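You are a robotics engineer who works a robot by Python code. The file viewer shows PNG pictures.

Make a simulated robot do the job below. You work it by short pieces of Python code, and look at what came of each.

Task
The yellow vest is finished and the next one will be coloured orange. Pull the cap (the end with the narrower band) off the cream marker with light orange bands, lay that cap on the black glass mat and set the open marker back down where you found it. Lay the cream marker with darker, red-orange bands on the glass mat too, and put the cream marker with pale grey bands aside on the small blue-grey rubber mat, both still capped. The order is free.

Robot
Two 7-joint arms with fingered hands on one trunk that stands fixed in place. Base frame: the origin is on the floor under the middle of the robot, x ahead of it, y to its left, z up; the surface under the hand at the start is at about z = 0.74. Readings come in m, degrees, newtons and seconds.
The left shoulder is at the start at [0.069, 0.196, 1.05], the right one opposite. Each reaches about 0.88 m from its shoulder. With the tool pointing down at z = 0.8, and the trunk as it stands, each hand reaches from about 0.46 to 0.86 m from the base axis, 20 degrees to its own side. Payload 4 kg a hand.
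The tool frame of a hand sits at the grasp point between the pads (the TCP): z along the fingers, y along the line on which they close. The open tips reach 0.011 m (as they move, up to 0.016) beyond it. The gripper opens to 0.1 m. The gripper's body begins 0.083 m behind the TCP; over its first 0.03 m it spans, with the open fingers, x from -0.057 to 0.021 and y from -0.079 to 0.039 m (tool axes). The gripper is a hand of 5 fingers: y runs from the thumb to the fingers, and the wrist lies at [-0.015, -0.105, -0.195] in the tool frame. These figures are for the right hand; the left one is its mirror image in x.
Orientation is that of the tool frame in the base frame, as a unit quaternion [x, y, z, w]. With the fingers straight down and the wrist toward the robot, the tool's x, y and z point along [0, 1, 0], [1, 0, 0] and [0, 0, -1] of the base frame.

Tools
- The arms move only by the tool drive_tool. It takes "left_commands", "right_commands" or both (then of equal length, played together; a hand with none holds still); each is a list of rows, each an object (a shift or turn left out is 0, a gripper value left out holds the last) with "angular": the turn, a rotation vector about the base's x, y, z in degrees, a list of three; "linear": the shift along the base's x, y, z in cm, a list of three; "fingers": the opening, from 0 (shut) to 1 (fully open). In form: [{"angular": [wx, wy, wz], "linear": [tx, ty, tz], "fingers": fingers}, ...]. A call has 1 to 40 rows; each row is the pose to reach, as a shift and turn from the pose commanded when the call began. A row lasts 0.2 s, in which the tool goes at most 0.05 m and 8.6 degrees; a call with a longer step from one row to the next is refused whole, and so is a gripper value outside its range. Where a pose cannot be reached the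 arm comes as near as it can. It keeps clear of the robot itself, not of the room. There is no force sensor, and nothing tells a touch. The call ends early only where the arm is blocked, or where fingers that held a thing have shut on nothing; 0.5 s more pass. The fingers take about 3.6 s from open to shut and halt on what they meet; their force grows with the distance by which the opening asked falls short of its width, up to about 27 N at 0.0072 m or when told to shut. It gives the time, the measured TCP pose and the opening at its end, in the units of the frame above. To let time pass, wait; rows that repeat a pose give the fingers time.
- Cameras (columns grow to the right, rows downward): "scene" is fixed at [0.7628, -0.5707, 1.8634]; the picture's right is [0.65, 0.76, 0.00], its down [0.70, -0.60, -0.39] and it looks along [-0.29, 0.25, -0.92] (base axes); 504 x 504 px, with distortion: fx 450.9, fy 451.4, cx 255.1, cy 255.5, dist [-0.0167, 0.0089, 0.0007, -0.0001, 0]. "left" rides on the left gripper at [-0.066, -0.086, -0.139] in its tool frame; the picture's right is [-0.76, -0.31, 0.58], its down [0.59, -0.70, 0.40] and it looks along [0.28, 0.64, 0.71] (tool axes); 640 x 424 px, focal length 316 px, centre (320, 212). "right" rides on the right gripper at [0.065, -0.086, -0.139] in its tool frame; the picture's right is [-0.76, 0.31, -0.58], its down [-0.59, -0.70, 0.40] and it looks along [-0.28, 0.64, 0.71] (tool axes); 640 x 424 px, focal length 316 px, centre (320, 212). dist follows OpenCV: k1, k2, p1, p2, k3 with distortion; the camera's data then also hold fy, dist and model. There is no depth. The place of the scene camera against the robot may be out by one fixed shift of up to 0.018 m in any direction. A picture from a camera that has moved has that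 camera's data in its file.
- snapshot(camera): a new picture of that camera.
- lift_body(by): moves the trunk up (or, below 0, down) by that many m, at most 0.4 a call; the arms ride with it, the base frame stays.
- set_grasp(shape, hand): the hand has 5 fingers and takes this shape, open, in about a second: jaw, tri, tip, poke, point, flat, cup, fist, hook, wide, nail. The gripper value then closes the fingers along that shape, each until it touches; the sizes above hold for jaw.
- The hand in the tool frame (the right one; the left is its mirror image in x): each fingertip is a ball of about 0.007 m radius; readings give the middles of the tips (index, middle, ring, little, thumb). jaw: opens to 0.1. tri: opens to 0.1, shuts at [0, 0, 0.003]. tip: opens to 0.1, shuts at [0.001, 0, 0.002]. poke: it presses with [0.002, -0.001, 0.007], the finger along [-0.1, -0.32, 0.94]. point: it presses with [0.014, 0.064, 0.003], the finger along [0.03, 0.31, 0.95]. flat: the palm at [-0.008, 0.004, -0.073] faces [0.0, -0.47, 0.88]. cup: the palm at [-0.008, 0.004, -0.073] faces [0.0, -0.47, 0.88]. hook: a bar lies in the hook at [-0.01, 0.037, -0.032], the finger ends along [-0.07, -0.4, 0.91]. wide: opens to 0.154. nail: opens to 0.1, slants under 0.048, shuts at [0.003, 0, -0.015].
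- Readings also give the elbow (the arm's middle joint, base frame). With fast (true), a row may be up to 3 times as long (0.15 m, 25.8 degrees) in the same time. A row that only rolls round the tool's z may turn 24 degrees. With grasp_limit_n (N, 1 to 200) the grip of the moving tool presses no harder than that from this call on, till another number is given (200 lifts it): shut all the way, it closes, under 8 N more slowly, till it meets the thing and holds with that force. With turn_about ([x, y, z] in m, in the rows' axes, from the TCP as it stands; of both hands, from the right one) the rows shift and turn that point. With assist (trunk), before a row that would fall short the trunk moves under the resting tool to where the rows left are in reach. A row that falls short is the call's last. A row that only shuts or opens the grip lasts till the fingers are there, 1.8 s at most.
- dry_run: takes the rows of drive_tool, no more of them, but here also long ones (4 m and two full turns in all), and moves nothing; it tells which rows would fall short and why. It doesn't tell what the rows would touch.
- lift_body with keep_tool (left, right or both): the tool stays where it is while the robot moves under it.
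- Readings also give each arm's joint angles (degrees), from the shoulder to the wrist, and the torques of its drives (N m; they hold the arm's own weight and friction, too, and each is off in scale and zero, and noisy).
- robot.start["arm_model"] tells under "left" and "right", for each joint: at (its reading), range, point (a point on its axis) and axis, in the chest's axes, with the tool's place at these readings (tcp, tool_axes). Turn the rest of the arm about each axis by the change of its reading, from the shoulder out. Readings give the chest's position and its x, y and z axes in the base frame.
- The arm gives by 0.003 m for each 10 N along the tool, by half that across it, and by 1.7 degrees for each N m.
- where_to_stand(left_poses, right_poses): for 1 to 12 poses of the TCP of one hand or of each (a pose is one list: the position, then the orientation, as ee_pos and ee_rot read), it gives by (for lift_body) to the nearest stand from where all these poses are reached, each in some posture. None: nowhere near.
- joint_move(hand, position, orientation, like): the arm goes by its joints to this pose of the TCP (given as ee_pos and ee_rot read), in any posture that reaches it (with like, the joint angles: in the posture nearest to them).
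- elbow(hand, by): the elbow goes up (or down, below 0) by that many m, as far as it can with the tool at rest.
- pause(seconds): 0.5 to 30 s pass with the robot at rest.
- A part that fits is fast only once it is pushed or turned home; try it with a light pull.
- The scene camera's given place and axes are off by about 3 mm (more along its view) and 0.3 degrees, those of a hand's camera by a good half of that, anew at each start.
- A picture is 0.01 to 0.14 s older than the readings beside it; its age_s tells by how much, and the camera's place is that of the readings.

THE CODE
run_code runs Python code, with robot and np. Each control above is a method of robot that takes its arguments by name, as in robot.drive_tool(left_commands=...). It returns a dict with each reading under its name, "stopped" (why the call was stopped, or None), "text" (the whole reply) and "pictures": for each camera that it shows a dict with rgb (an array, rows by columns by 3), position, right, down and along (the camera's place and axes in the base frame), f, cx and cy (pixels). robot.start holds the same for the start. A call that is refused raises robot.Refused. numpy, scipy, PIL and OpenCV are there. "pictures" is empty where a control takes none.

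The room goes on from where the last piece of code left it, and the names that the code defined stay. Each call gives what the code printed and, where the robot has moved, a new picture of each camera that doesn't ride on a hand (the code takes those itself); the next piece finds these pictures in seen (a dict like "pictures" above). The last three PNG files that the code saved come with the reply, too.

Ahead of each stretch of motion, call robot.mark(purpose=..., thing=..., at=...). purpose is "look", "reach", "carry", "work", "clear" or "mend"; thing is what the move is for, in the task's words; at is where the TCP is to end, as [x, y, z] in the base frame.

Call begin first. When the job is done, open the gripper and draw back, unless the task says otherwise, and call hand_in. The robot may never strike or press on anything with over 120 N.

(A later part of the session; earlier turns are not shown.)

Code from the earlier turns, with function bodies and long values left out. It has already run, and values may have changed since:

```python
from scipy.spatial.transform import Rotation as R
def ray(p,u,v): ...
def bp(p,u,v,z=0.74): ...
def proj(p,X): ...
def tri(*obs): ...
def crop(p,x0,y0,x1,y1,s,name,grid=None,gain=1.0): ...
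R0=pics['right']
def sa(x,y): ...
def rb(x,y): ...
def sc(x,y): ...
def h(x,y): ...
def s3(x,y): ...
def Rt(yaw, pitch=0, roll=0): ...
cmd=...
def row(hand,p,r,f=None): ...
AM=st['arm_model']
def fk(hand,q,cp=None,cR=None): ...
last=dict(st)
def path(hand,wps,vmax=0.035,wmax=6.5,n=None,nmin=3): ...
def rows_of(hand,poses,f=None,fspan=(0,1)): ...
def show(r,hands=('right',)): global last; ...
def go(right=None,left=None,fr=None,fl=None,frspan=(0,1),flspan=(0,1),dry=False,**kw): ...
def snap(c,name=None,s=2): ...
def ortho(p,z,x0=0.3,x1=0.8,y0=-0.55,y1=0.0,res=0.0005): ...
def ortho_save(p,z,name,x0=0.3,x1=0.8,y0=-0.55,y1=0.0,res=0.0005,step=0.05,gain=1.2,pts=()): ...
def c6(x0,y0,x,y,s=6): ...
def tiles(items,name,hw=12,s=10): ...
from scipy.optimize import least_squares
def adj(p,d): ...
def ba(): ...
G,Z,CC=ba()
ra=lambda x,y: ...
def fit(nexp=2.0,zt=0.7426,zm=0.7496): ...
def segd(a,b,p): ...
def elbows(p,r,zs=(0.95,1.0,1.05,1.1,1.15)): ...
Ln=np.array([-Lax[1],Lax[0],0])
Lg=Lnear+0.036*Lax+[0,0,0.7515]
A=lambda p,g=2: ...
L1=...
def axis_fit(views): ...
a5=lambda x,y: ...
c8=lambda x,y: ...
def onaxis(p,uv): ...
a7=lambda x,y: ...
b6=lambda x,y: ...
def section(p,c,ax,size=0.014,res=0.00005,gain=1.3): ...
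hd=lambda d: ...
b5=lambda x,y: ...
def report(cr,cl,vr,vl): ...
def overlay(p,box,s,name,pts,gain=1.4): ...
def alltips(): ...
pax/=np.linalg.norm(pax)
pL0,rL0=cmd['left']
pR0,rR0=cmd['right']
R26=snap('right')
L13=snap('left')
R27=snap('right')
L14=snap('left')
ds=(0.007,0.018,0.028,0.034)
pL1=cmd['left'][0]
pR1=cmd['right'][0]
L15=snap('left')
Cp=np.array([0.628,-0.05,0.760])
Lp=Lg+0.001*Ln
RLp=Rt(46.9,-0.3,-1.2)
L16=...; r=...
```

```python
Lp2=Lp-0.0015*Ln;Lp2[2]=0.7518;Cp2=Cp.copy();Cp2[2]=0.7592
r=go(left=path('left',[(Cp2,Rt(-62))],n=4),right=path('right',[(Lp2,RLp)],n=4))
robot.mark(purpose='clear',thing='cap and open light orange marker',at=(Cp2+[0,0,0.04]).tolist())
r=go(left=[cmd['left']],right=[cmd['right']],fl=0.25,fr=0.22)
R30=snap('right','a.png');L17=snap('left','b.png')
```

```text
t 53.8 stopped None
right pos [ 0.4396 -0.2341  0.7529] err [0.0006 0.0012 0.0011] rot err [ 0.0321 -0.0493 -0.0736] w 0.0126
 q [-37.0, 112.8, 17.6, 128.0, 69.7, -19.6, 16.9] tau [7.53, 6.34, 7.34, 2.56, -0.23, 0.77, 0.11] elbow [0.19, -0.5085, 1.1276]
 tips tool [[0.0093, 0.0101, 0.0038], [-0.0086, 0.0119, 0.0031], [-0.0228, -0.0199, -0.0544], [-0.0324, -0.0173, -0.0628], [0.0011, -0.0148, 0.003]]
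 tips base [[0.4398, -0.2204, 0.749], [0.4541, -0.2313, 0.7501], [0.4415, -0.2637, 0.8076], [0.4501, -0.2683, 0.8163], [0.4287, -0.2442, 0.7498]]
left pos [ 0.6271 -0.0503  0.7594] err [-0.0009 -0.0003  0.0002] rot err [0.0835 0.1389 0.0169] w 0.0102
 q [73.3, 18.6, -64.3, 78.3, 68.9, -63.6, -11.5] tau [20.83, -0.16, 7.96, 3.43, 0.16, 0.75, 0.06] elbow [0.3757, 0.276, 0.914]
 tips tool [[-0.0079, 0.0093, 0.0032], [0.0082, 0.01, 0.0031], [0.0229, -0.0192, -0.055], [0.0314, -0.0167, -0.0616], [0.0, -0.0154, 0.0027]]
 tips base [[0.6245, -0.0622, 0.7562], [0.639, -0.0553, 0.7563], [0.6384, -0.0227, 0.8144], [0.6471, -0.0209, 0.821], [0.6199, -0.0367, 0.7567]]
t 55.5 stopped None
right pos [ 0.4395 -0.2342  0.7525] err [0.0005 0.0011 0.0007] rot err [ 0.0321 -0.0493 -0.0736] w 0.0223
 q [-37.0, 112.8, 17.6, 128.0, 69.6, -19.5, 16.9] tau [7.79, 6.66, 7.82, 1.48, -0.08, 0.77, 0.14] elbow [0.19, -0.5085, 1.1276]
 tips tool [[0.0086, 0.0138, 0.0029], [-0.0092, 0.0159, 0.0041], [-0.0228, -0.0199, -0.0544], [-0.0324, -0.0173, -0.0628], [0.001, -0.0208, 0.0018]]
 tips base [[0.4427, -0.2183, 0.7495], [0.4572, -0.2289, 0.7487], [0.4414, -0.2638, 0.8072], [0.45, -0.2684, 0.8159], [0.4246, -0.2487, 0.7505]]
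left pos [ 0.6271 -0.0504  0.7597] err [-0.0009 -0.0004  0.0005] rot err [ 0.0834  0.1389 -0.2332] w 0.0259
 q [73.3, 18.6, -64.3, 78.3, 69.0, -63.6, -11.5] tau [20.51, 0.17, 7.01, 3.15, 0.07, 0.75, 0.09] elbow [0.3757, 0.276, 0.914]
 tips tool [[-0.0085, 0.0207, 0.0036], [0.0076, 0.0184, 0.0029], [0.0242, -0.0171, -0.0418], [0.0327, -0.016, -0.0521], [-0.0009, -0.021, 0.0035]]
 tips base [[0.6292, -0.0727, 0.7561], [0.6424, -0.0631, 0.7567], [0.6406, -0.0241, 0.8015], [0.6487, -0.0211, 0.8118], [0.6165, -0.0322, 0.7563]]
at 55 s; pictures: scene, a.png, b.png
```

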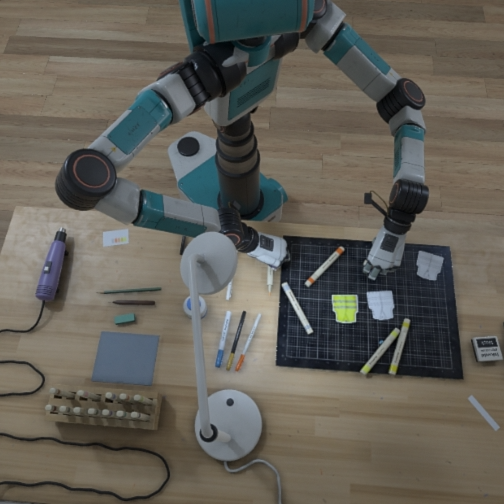

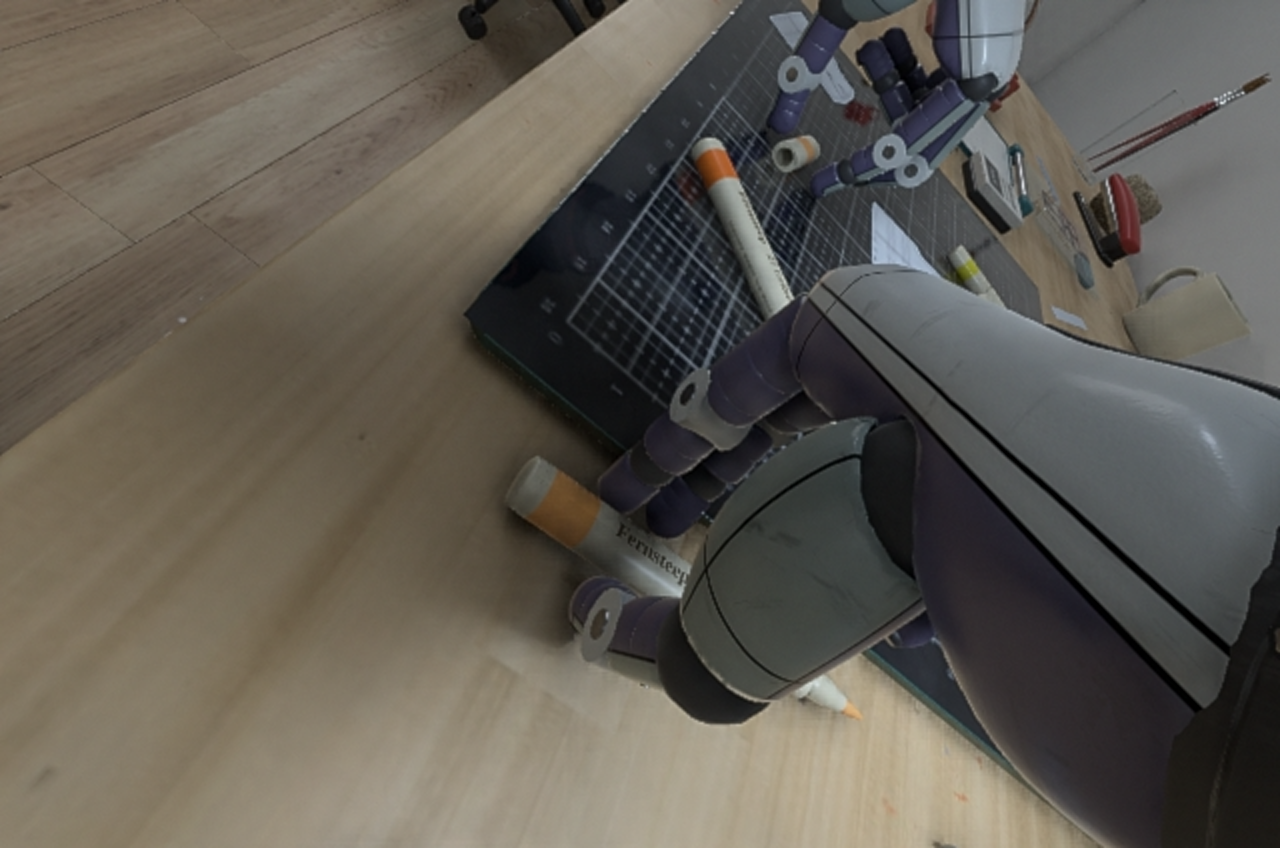

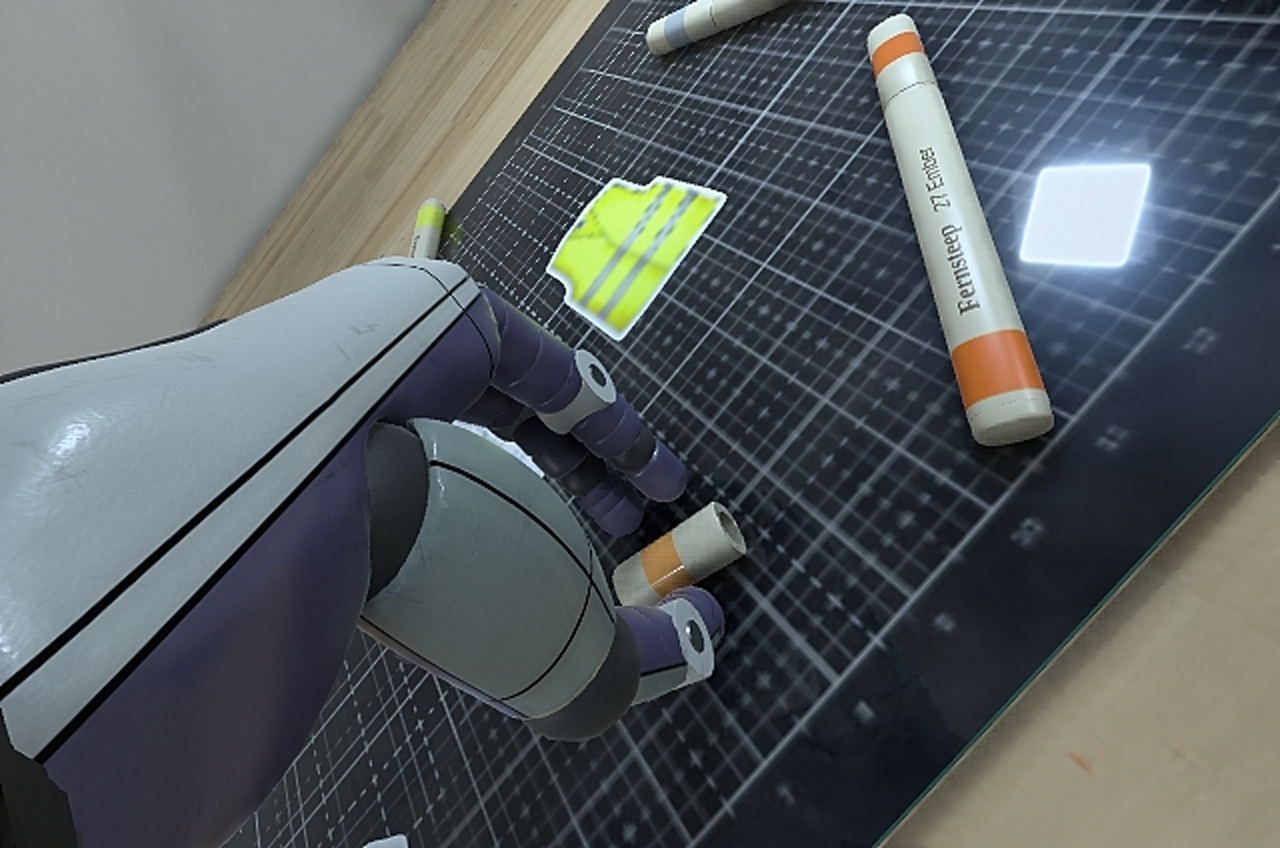

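```python
X,e=tri((A(L17,1),*h(1084,215)),(A(L16,1),*h(1085,226)),(A(L1,1),*h(862,462)));print('light',X[0],X[1],2*0.7496-X[2],e)
s12=lambda x,y:c6(170,222,x,y,12)
silS=np.array([s12(*p) for p in [(520,112),(650,140),(750,225),(805,340),(812,440),(785,590),(720,720),(620,820),(470,870),(350,866),(200,760),(135,630),(122,520),(145,400),(215,270),(330,170),(420,128)]])
r5=lambda x,y:c6(380,0,x,y,5)
silR=np.array([r5(*p) for p in [(158,0),(185,26),(215,37),(260,30),(305,15),(330,0)]])
from scipy.spatial import ConvexHull,cKDTree
def lamp_pts(x,n=72):
    c=x[:3];nn=np.array([x[3],x[4],1.]);nn/=np.linalg.norm(nn);e1=np.cross(nn,[1,0,0]);e1/=np.linalg.norm(e1);e2=np.cross(nn,e1)
    t=np.linspace(0,2*np.pi,n,endpoint=False);ring=x[5]*(np.cos(t)[:,None]*e1+np.sin(t)[:,None]*e2)
    return np.vstack([c+ring+nn*x[6]/2,c+ring-nn*x[6]/2])
def sres(p,P,pts):
    H=ConvexHull(proj(p,P));return (pts@H.equations[:,:2].T+H.equations[:,2]).max(1)
sols=[]
for n0 in [(-0.3,-0.3),(0.5,0.0),(0,0),(-0.1,-0.6)]:
    s=least_squares(lambda x:np.r_[sres(CC['S'],lamp_pts(x),silS),sres(CC['R0'],lamp_pts(x),silR),(x[6]-0.012)/0.01],[0.49,-0.44,1.14,*n0,0.055,0.012],x_scale=[.01,.01,.01,.1,.1,.01,.01])
    P=lamp_pts(s.x);print(s.cost,s.x,P[P[:,2].argmin()]);sols.append((s.cost,s.x))
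LP=np.vstack([lamp_pts(x) for c_,x in sols if c_<min(s_[0] for s_ in sols)+3]);LT=cKDTree(LP)
def ik(hand,p,r,q0,q1=None):
    lo,hi=np.array(AM[hand]['range']).T
    def f(q):
        t,T,_=fk(hand,q);out=np.r_[(t-p)*1000,R.from_matrix(T@r.as_matrix().T).as_rotvec(degrees=True)*3,(q-q0)*0.002]
        return out if q1 is None else np.r_[out,(q[0]-q1)]
    s=least_squares(f,np.clip(q0,lo+.01,hi-.01),bounds=(lo,hi));return s.x,np.linalg.norm(s.fun[:6])
def clear(q):
    t,T,pts=fk('right',q);W=pts[5];u=pts[4]-W;u/=np.linalg.norm(u)
    fore=LT.query(W+np.linspace(0,0.3,31)[:,None]*u)[0].min()-0.04
    return dict(elbow=np.round(pts[3],3).tolist(),fore=round(fore,3),el=round(LT.query(pts[3])[0]-0.067,3),wr=round(LT.query(W)[0]-0.058,3))
qn=np.array(last['right_joint angles'])
for z in (0.76,0.785):
    for q1 in (-65,-55,-45):
        q,e=ik('right',np.array([0.585,-0.277,z]),Rt(75),np.array([-55,125,45,90,120,-50,-60.]),q1);print(z,np.round(q),round(e,1),clear(q))
print('at D place',clear([-59.4, 138.3, 45.8, 118.5, 44.3, -49.4, 94.3]))
print(last['chest position'],last['trunk travel left (down, up)'])
```

```text
light 0.49618028916299706 -0.4039600802857524 1.0892708657926253 [np.float64(0.007984168760873059), np.float64(0.009033489223525266), np.float64(0.017016515271080227)]
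1.457049934294859 [ 0.4872 -0.4396  1.1431 -0.2235 -0.4347  0.0561  0.0061] [ 0.4646 -0.4831  1.1156]
20.910883105864613 [ 0.4842 -0.4366  1.1266  0.9847 -0.0203  0.0566 -0.    ] [ 0.5245 -0.4357  1.0869]
1.4570499342965577 [ 0.4872 -0.4396  1.1431 -0.2235 -0.4347  0.0561  0.0061] [ 0.4646 -0.4831  1.1156]
1.4570499342951748 [ 0.4872 -0.4396  1.1431 -0.2235 -0.4347  0.0561  0.0061] [ 0.4646 -0.4831  1.1156]
0.76 [-65. 128.  48.  80. 148. -48. -79.] 0.0 {'elbow': [0.293, -0.453, 1.09], 'fore': np.float64(0.044), 'el': 0.078, 'wr': 0.147}
0.76 [-57. 133.  32.  80. 164. -44. -90.] 0.8 {'elbow': [0.306, -0.433, 1.124], 'fore': np.float64(0.019), 'el': 0.059, 'wr': 0.147}
0.76 [-56. 134.  31.  81. 164. -43. -89.] 4.2 {'elbow': [0.305, -0.432, 1.13], 'fore': np.float64(0.016), 'el': 0.06, 'wr': 0.145}
0.785 [-65. 125.  54.  81. 142. -52. -74.] 0.0 {'elbow': [0.284, -0.46, 1.09], 'fore': np.float64(0.038), 'el': 0.088, 'wr': 0.125}
0.785 [-55. 132.  34.  81. 160. -47. -85.] 0.0 {'elbow': [0.298, -0.439, 1.131], 'fore': np.float64(0.012), 'el': 0.067, 'wr': 0.125}
0.785 [-52. 134.  30.  82. 164. -45. -88.] 2.9 {'elbow': [0.3, -0.433, 1.143], 'fore': np.float64(0.005), 'el': 0.065, 'wr': 0.123}
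at D place {'elbow': [0.329, -0.407, 1.127], 'fore': np.float64(0.036), 'el': 0.039, 'wr': 0.244}
[0.0503, -0.0005, 1.0534] [-0.25, 0.497]
at 55 s; pictures: none, as the robot has not moved
```

```python
S2=adj(snap('scene'),G[0])
crop(S2,35,320,175,440,9,'a.png',10,1.5);crop(R0,230,240,490,424,5,'b.png',20,1.6)
qa,e=ik('right',cmd['right'][0]+[0,0,0.05],cmd['right'][1],qn);print(qa,e)
Gh=np.array([0.585,-0.277,0.80])
for q0,q1 in [([-55,125,45,90,120,-50,-60.],-63),([60,45,-40,80,90,-80,-50.],55),([60,45,-40,80,90,-80,-50.],70),([60,45,-40,80,90,-80,-50.],85)]:
    qb,e=ik('right',Gh,Rt(75),np.array(q0),q1);print('goal',np.round(qb),round(e,2),clear(qb))
    for a in np.linspace(0,1,7):
        q=qa+(qb-qa)*a;t,T,_=fk('right',q);print('   ',np.round(t,3),'tilt',round(np.degrees(np.arccos(-T[2,2]))),clear(q))
```

```text
[-25.8002 109.2046  16.8525 130.0444  85.09   -27.639    4.7436] 0.00013216329502327157
goal [-63. 125.  53.  81. 142. -53. -73.] 0.0 {'elbow': [0.281, -0.461, 1.097], 'fore': np.float64(0.03), 'el': 0.089, 'wr': 0.111}
    [ 0.439 -0.235  0.802] tilt 1 {'elbow': [0.163, -0.516, 1.131], 'fore': np.float64(0.116), 'el': 0.212, 'wr': 0.124}
    [ 0.467 -0.267  0.795] tilt 6 {'elbow': [0.182, -0.509, 1.135], 'fore': np.float64(0.089), 'el': 0.192, 'wr': 0.105}
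    [ 0.492 -0.288  0.792] tilt 9 {'elbow': [0.202, -0.501, 1.134], 'fore': np.float64(0.066), 'el': 0.17, 'wr': 0.096}
    [ 0.515 -0.299  0.791] tilt 11 {'elbow': [0.223, -0.492, 1.131], 'fore': np.float64(0.048), 'el': 0.148, 'wr': 0.096}
    [ 0.538 -0.3    0.793] tilt 10 {'elbow': [0.243, -0.483, 1.123], 'fore': np.float64(0.035), 'el': 0.126, 'wr': 0.105}
    [ 0.561 -0.292  0.796] tilt 6 {'elbow': [0.263, -0.472, 1.112], 'fore': np.float64(0.029), 'el': 0.106, 'wr': 0.106}
    [ 0.585 -0.277  0.8  ] tilt 0 {'elbow': [0.281, -0.461, 1.097], 'fore': np.float64(0.03), 'el': 0.089, 'wr': 0.111}
goal [ 55.  42. -22.  81.  83. -94. -56.] 0.0 {'elbow': [0.275, -0.417, 0.886], 'fore': np.float64(0.129), 'el': 0.222, 'wr': 0.111}
    [ 0.439 -0.235  0.802] tilt 1 {'elbow': [0.163, -0.516, 1.131], 'fore': np.float64(0.116), 'el': 0.212, 'wr': 0.124}
    [ 0.477 -0.33   0.817] tilt 9 {'elbow': [0.116, -0.534, 1.088], 'fore': np.float64(0.093), 'el': 0.264, 'wr': 0.077}
    [ 0.492 -0.395  0.814] tilt 10 {'elbow': [0.096, -0.538, 1.028], 'fore': np.float64(0.08), 'el': 0.296, 'wr': 0.062}
    [ 0.504 -0.417  0.796] tilt 8 {'elbow': [0.107, -0.527, 0.966], 'fore': np.float64(0.087), 'el': 0.306, 'wr': 0.069}
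    [ 0.525 -0.399  0.778] tilt 4 {'elbow': [0.146, -0.503, 0.915], 'fore': np.float64(0.1), 'el': 0.294, 'wr': 0.082}
    [ 0.555 -0.347  0.776] tilt 1 {'elbow': [0.206, -0.465, 0.886], 'fore': np.float64(0.115), 'el': 0.264, 'wr': 0.097}
    [ 0.585 -0.277  0.8  ] tilt 0 {'elbow': [0.275, -0.417, 0.886], 'fore': np.float64(0.129), 'el': 0.222, 'wr': 0.111}
goal [ 70.  55. -54.  81. 102. -77. -56.] 0.0 {'elbow': [0.266, -0.462, 0.958], 'fore': np.float64(0.108), 'el': 0.17, 'wr': 0.111}
    [ 0.439 -0.235  0.802] tilt 1 {'elbow': [0.163, -0.516, 1.131], 'fore': np.float64(0.116), 'el': 0.212, 'wr': 0.124}
    [ 0.469 -0.326  0.808] tilt 6 {'elbow': [0.118, -0.532, 1.099], 'fore': np.float64(0.099), 'el': 0.26, 'wr': 0.083}
    [ 0.481 -0.381  0.799] tilt 6 {'elbow': [0.099, -0.538, 1.051], 'fore': np.float64(0.093), 'el': 0.288, 'wr': 0.075}
    [ 0.495 -0.395  0.78 ] tilt 3 {'elbow': [0.109, -0.533, 1.0], 'fore': np.float64(0.104), 'el': 0.292, 'wr': 0.086}
    [ 0.519 -0.372  0.767] tilt 1 {'elbow': [0.147, -0.519, 0.961], 'fore': np.float64(0.116), 'el': 0.271, 'wr': 0.098}
    [ 0.551 -0.328  0.771] tilt 2 {'elbow': [0.203, -0.494, 0.945], 'fore': np.float64(0.12), 'el': 0.229, 'wr': 0.108}
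    [ 0.585 -0.277  0.8  ] tilt 0 {'elbow': [0.266, -0.462, 0.958], 'fore': np.float64(0.108), 'el': 0.17, 'wr': 0.111}
goal [ 85.  59. -77.  81. 114. -68. -60.] 0.0 {'elbow': [0.267, -0.473, 1.005], 'fore': np.float64(0.084), 'el': 0.14, 'wr': 0.111}
    [ 0.439 -0.235  0.802] tilt 1 {'elbow': [0.163, -0.516, 1.131], 'fore': np.float64(0.116), 'el': 0.212, 'wr': 0.124}
    [ 0.464 -0.326  0.803] tilt 4 {'elbow': [0.117, -0.532, 1.103], 'fore': np.float64(0.103), 'el': 0.261, 'wr': 0.087}
    [ 0.473 -0.375  0.789] tilt 2 {'elbow': [0.098, -0.538, 1.057], 'fore': np.float64(0.105), 'el': 0.287, 'wr': 0.087}
    [ 0.488 -0.379  0.767] tilt 2 {'elbow': [0.111, -0.534, 1.01], 'fore': np.float64(0.12), 'el': 0.287, 'wr': 0.102}
    [ 0.514 -0.351  0.756] tilt 4 {'elbow': [0.152, -0.522, 0.979], 'fore': np.float64(0.13), 'el': 0.259, 'wr': 0.114}
    [ 0.549 -0.311  0.765] tilt 4 {'elbow': [0.209, -0.501, 0.976], 'fore': np.float64(0.121), 'el': 0.208, 'wr': 0.121}
    [ 0.585 -0.277  0.8  ] tilt 0 {'elbow': [0.267, -0.473, 1.005], 'fore': np.float64(0.084), 'el': 0.14, 'wr': 0.111}
at 55 s; pictures: a.png, b.png
```

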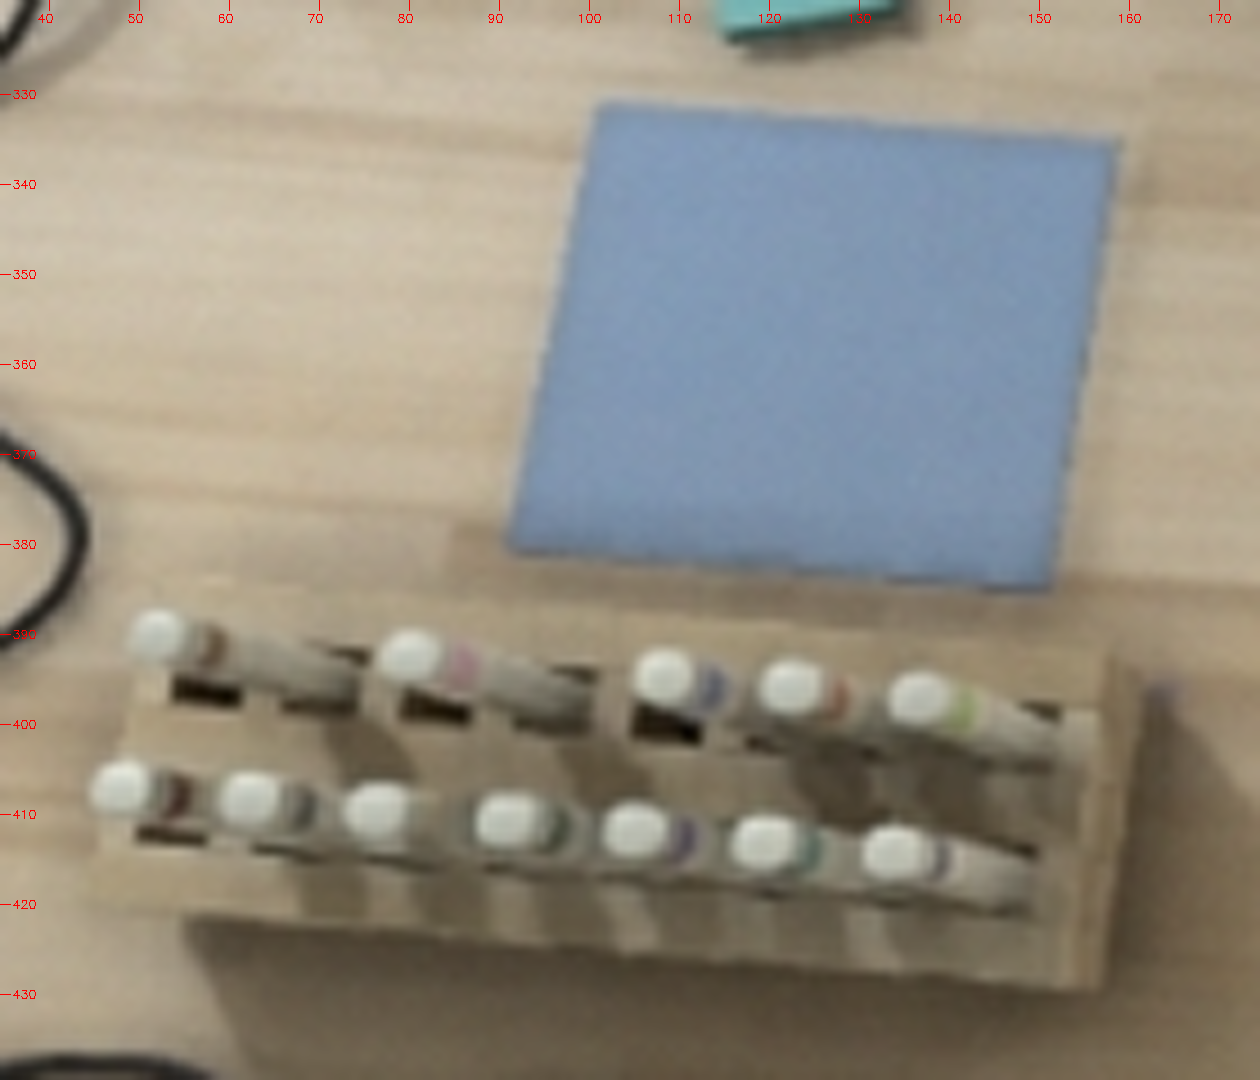

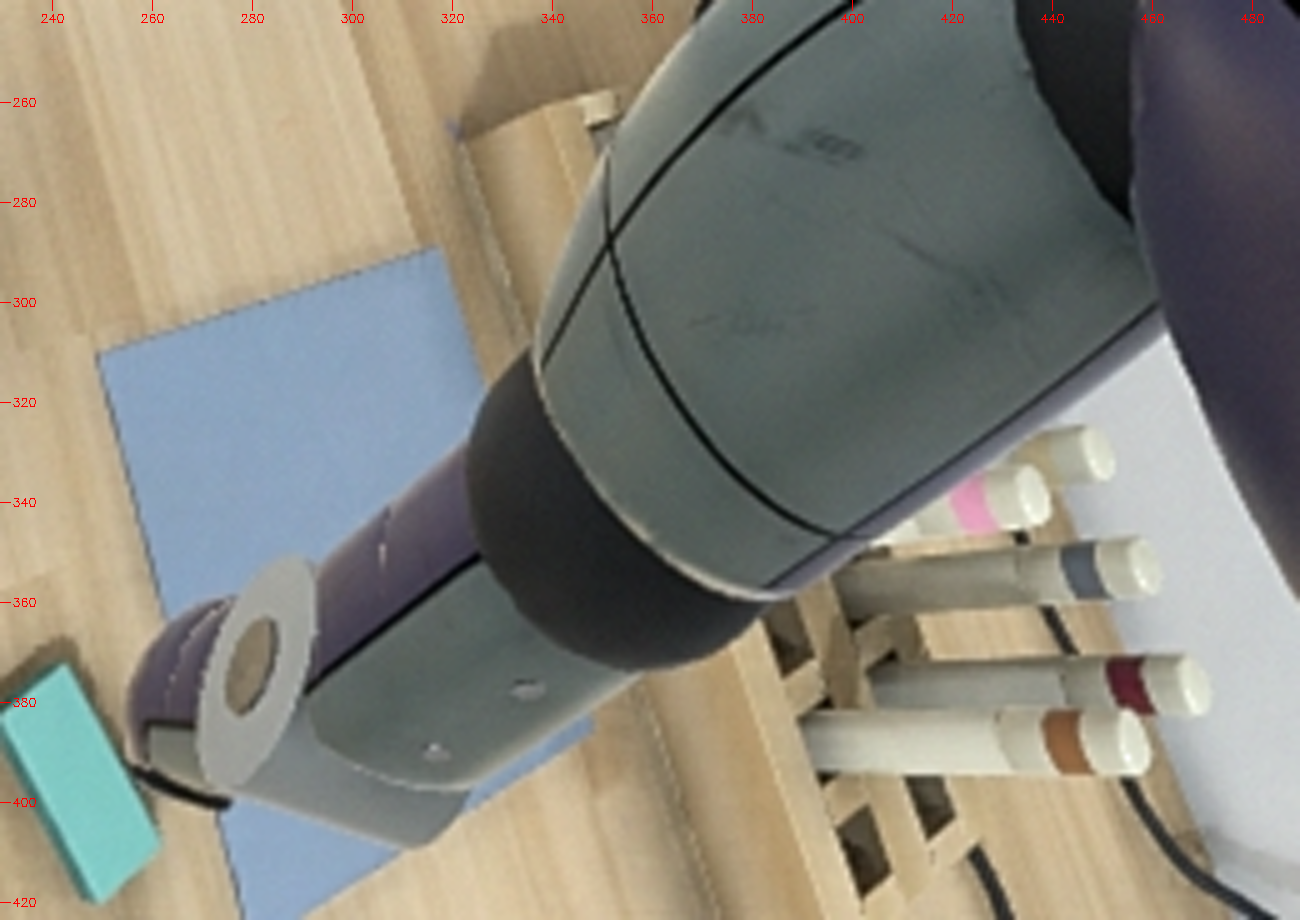

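```python
s9=lambda x,y:c6(35,320,x,y,9); r5=lambda x,y:c6(230,240,x,y,5)
Bc=np.array([bp(S2,*s9(*p),0.744) for p in [(597,101),(1122,141),(1053,589),(505,549)]]);print(Bc,Bc.mean(0))
Bm=Bc.mean(0);bu=(Bc[1]-Bc[0]+Bc[2]-Bc[3])/2;bv=(Bc[2]-Bc[1]+Bc[3]-Bc[0])/2;print(np.linalg.norm(bu),np.linalg.norm(bv),np.degrees(np.arctan2(bu[1],bu[0])))
bu/=np.linalg.norm(bu);bv/=np.linalg.norm(bv)
for nm,a,b in [('brown',s9(158,635),r5(1133,745)),('pink',s9(411,656),r5(1033,497)),('racktop',s9(1108,655),r5(548,104))]:
    X,e=tri((S2,*a),(CC['R0'],*b));print(nm,X,np.array(e),'u,v',(X-Bm)@bu,(X-Bm)@bv)
def sim(q,poses):
    q=np.array(q,float);out=[]
    for p,r in poses:
        for it in range(6):
            t,T,_=fk('right',q);e=np.r_[p-t,R.from_matrix(r.as_matrix()@T.T).as_rotvec()]
            J=[]
            for i in range(7):
                dq=np.zeros(7);dq[i]=0.01;t2,T2,_=fk('right',q+dq);J.append(np.r_[t2-t,R.from_matrix(T2@np.linalg.inv(T)).as_rotvec()]/0.01)
            q=q+np.linalg.pinv(np.array(J).T)@e*(0.5 if it<3 else 1)
        out.append(q.copy())
    return out
lin=lambda a,b,y0,y1,n=10:[(np.array(a)+(np.array(b)-a)*t,Rt(y0+(y1-y0)*t)) for t in np.linspace(0,1,n)]
print(np.round(sim([-49.4,104.7,34.5,126.7,78.9,-28.2,2.9],lin([0.437,-0.2356,0.753],[0.437,-0.203,0.793],48,88.5))[-1]),'actual [-53.6,114.8,45.3,115.9,127.7,-44.4,-63.7]')
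print(np.round(sim([-17.7,100.5,8.4,123.0,94.7,-32.1,-11.1],lin([0.448,-0.297,0.784],[0.551,-0.143,0.76],43,5))[-1]),'actual [-59.4,138.3,45.8,118.5,44.3,-49.4,94.3]')
Gax=hd(-15.0);Gn=np.array([-Gax[1],Gax[0],0]);Gc=np.array([0.5847,-0.2772,0.7585]);Gg=Gc-0.012*Gax
p0,r0=cmd['right']
ps=path('right',[(p0+[0,0,0.028],r0),([0.51,-0.255,0.795],Rt(62)),(Gg+[0,0,0.026],Rt(75))],vmax=0.025)
for (p,_),q in zip(ps,sim(qn,ps)):print(np.round(p,3),np.round(q),clear(q))
```

```text
[[ 0.3047 -0.6904  0.744 ]
 [ 0.4103 -0.585   0.744 ]
 [ 0.4966 -0.6707  0.744 ]
 [ 0.3917 -0.7769  0.744 ]] [ 0.4008 -0.6807  0.744 ]
0.14926542816209212 0.12219346335754926 45.130547435484836
brown [ 0.4053 -0.8207  0.8951] [0.0003 0.0003] u,v -0.09603685134018804 0.10189037199100277
pink [ 0.4477 -0.7786  0.895 ] [0.0002 0.0002] u,v -0.03628464459007955 0.10221313866341121
racktop [ 0.5311 -0.665   0.7947] [0.0001 0.0001] u,v 0.10301287669938167 0.08127272081522105
[-55. 114.  49. 116. 126. -46. -62.] actual [-53.6,114.8,45.3,115.9,127.7,-44.4,-63.7]
[-62. 137.  49. 118.  45. -51.  91.] actual [-59.4,138.3,45.8,118.5,44.3,-49.4,94.3]
[ 0.439 -0.235  0.759] [-34. 113.  16. 128.  73. -19.  14.] {'elbow': [0.189, -0.507, 1.132], 'fore': np.float64(0.125), 'el': 0.185, 'wr': 0.159}
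[ 0.439 -0.235  0.775] [-30. 113.  14. 129.  78. -20.  11.] {'elbow': [0.182, -0.507, 1.142], 'fore': np.float64(0.119), 'el': 0.191, 'wr': 0.145}
[ 0.443 -0.236  0.784] [-28. 115.  13. 128.  85. -20.   5.] {'elbow': [0.182, -0.504, 1.15], 'fore': np.float64(0.111), 'el': 0.191, 'wr': 0.135}
[ 0.463 -0.242  0.79 ] [-32. 115.  19. 122. 104. -23. -17.] {'elbow': [0.191, -0.502, 1.146], 'fore': np.float64(0.092), 'el': 0.181, 'wr': 0.119}
[ 0.49  -0.249  0.794] [-41. 114.  30. 114. 119. -30. -35.] {'elbow': [0.205, -0.501, 1.129], 'fore': np.float64(0.074), 'el': 0.167, 'wr': 0.107}
[ 0.513 -0.256  0.795] [-48. 116.  38. 106. 127. -35. -48.] {'elbow': [0.223, -0.495, 1.12], 'fore': np.float64(0.059), 'el': 0.149, 'wr': 0.108}
[ 0.534 -0.262  0.794] [-53. 118.  43.  99. 134. -40. -58.] {'elbow': [0.24, -0.487, 1.112], 'fore': np.float64(0.049), 'el': 0.131, 'wr': 0.115}
[ 0.553 -0.268  0.79 ] [-58. 121.  47.  92. 138. -45. -66.] {'elbow': [0.258, -0.477, 1.105], 'fore': np.float64(0.043), 'el': 0.112, 'wr': 0.122}
[ 0.568 -0.272  0.786] [-61. 123.  50.  87. 141. -48. -72.] {'elbow': [0.272, -0.469, 1.099], 'fore': np.float64(0.04), 'el': 0.099, 'wr': 0.123}
[ 0.573 -0.274  0.784] [-63. 124.  51.  84. 142. -50. -74.] {'elbow': [0.277, -0.465, 1.096], 'fore': np.float64(0.039), 'el': 0.094, 'wr': 0.125}
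at 55 s; pictures: none, as the robot has not moved
```

```python
robot.mark(purpose='reach',thing='cream marker with pale grey bands',at=Gg.tolist())
p0,r0=cmd['right'];l0,rl0=cmd['left']
pr=path('right',[(p0+[0,0,0.028],r0),([0.51,-0.255,0.795],Rt(62)),(Gg+[0,0,0.027]+0.001*Gn,Rt(75,-0.3))],vmax=0.025,n=13)
pl=path('left',[(l0+[0,0,0.035],rl0),([0.56,0.08,0.90],Rt(-35))],n=13)
r=go(right=pr,left=pl,fr=0.27,frspan=(0.3,0.4),fl=0.8,flspan=(0.2,1.0))
print(clear(r['right_joint angles']))
R31=snap('right','a.png')
ortho_save(A(R31),0.756,'b.png',0.49,0.68,-0.36,-0.18,0.0002,step=0.02,gain=1.4,pts=alltips()[3:])
```

```text
t 58.7 stopped None
right pos [ 0.5736 -0.2729  0.7846] err [ 0.0002  0.0002 -0.0009] rot err [ 0.3085  0.2303 -0.0597] w 0.0243
 q [-62.9, 124.0, 51.2, 84.7, 142.2, -49.7, -73.5] tau [13.98, 1.79, 8.64, 0.89, 0.48, 0.53, 0.14] elbow [0.2781, -0.4679, 1.0961]
 tips tool [[0.0086, 0.0195, 0.0034], [-0.0096, 0.02, 0.0045], [-0.0231, -0.0173, -0.0397], [-0.0331, -0.0162, -0.0489], [0.0001, -0.0215, 0.0032]]
 tips base [[0.5704, -0.2518, 0.7814], [0.5881, -0.256, 0.7802], [0.5915, -0.296, 0.824], [0.6015, -0.2977, 0.8332], [0.5679, -0.2936, 0.7812]]
left pos [0.5585 0.0788 0.9017] err [-0.0015 -0.0012  0.0017] rot err [0.0487 0.1545 0.2823] w 0.0785
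 q [79.3, 41.2, -56.0, 112.6, 65.1, -81.7, 27.8] tau [17.97, 1.13, 7.78, 1.38, -0.28, 0.63, -0.12] elbow [0.3335, 0.4048, 0.9702]
 tips tool [[-0.0089, 0.0461, 0.0036], [0.008, 0.0466, 0.0042], [0.0234, -0.0172, -0.0411], [0.0334, -0.0161, -0.0489], [0.0002, -0.047, 0.0029]]
 tips base [[0.5913, 0.0452, 0.898], [0.6013, 0.0588, 0.8974], [0.5578, 0.1078, 0.9428], [0.5644, 0.1154, 0.9506], [0.52, 0.1057, 0.8989]]
{'elbow': [0.276, -0.466, 1.095], 'fore': np.float64(0.04), 'el': 0.095, 'wr': 0.125}
at 59 s; pictures: scene, a.png, b.png
```

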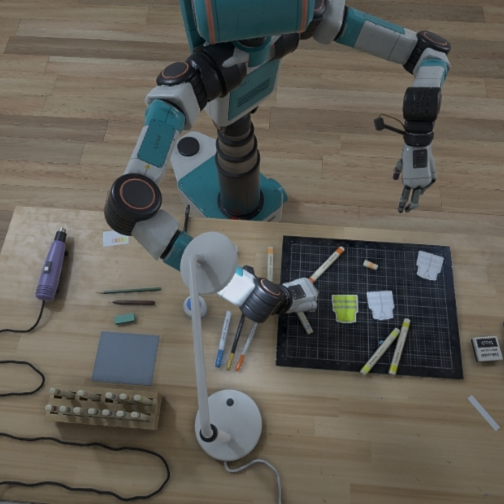

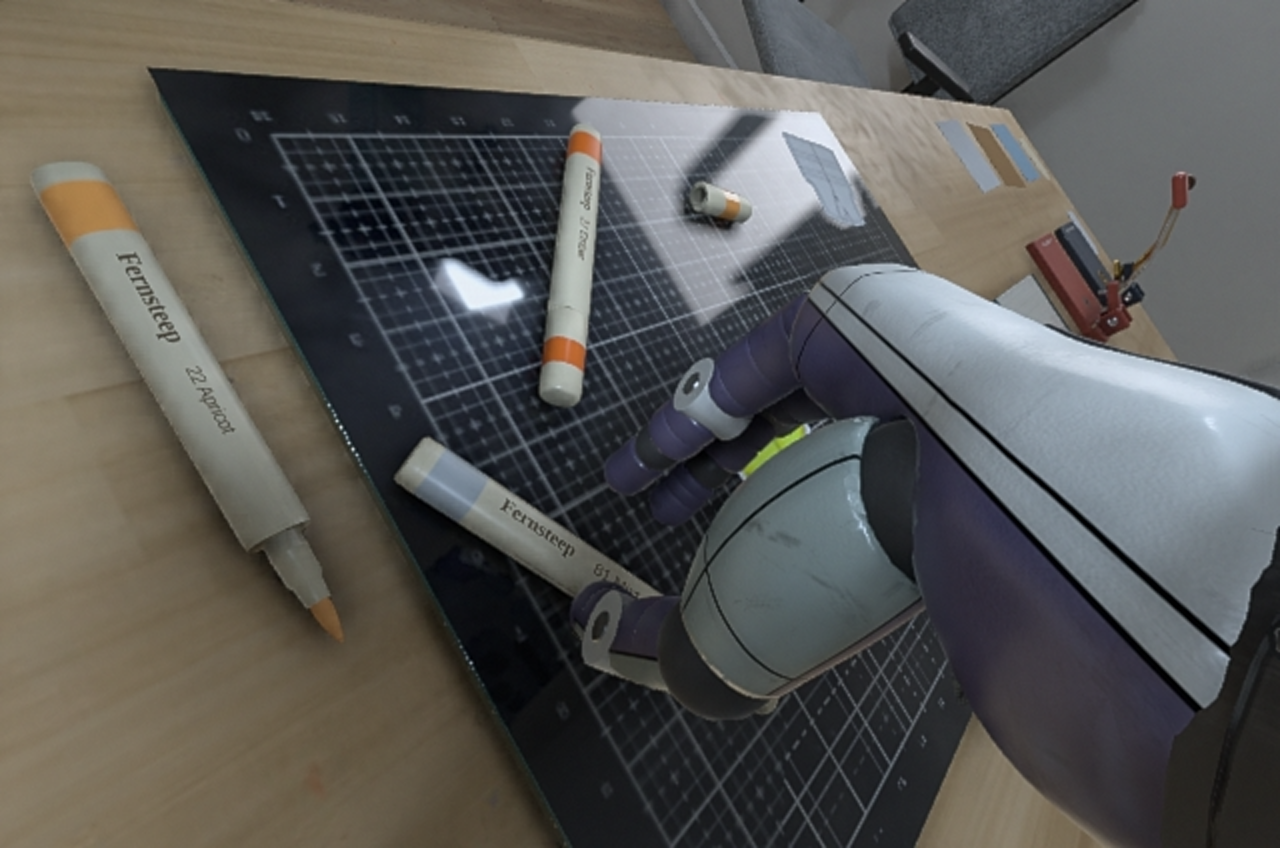

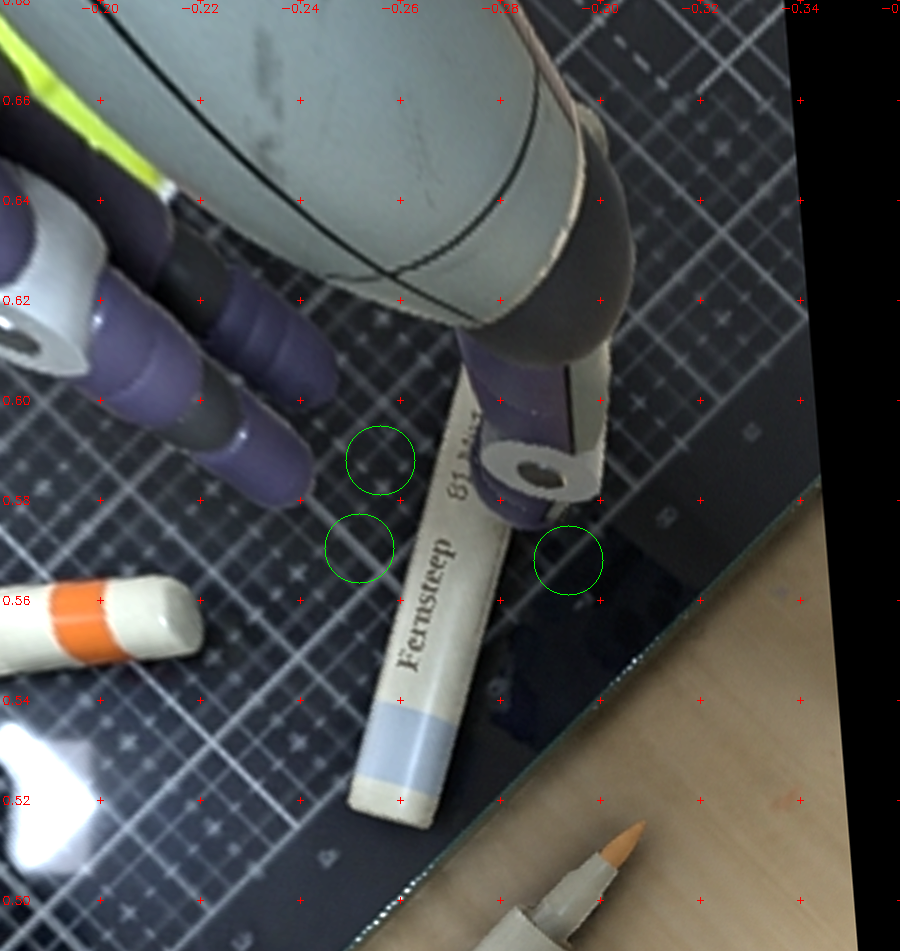

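```python
Gg2=Gg+0.004*Gax+0.001*Gn;Gg2[2]=0.7582
r=go(right=path('right',[(Gg2,Rt(75,-0.3))],vmax=0.009))
zt=alltips()[3:,2];print(zt)
if zt.max()<0.7586:
    r=go(right=[cmd['right']],fr=0.0,grasp_limit_n=6)
print(clear(r['right_joint angles']))
R32=snap('right','a.png');crop(R32,190,180,430,370,5,'b.png',20,1.6)
```

```text
t 60.0 stopped None
right pos [ 0.5781 -0.274   0.7588] err [0.0009 0.0002 0.0006] rot err [ 0.3085  0.2303 -0.0597] w 0.0247
 q [-67.0, 125.3, 52.1, 82.2, 143.3, -48.2, -76.3] tau [13.2, 2.43, 8.58, 0.21, 0.47, 0.36, 0.12] elbow [0.2847, -0.4643, 1.0808]
 tips tool [[0.0086, 0.0195, 0.0034], [-0.0096, 0.02, 0.0045], [-0.0231, -0.0173, -0.0397], [-0.0331, -0.0162, -0.0489], [0.0001, -0.0215, 0.0032]]
 tips base [[0.5749, -0.2529, 0.7556], [0.5926, -0.2571, 0.7544], [0.596, -0.2971, 0.7982], [0.606, -0.2988, 0.8074], [0.5724, -0.2947, 0.7554]]
[0.7556 0.7544 0.7554]
t 61.5 stopped None
right pos [ 0.5782 -0.274   0.7586] err [0.001  0.0002 0.0004] rot err [ 0.3085  0.2303 -0.0597] w 0.0132
 q [-67.0, 125.2, 52.1, 82.2, 143.3, -48.2, -76.3] tau [13.13, 1.39, 8.73, 0.44, 0.59, 0.24, 0.18] elbow [0.2847, -0.4643, 1.0808]
 tips tool [[0.0091, 0.0123, 0.0028], [-0.0082, 0.0123, 0.0039], [-0.0228, -0.0193, -0.0474], [-0.0311, -0.0179, -0.056], [0.0007, -0.0136, 0.0034]]
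 tips base [[0.5726, -0.2597, 0.756], [0.5893, -0.2642, 0.7548], [0.5953, -0.2991, 0.8057], [0.6037, -0.2999, 0.8143], [0.574, -0.2869, 0.7551]]
{'elbow': [0.285, -0.461, 1.082], 'fore': np.float64(0.053), 'el': 0.09, 'wr': 0.149}
at 61 s; pictures: scene, a.png, b.png
```

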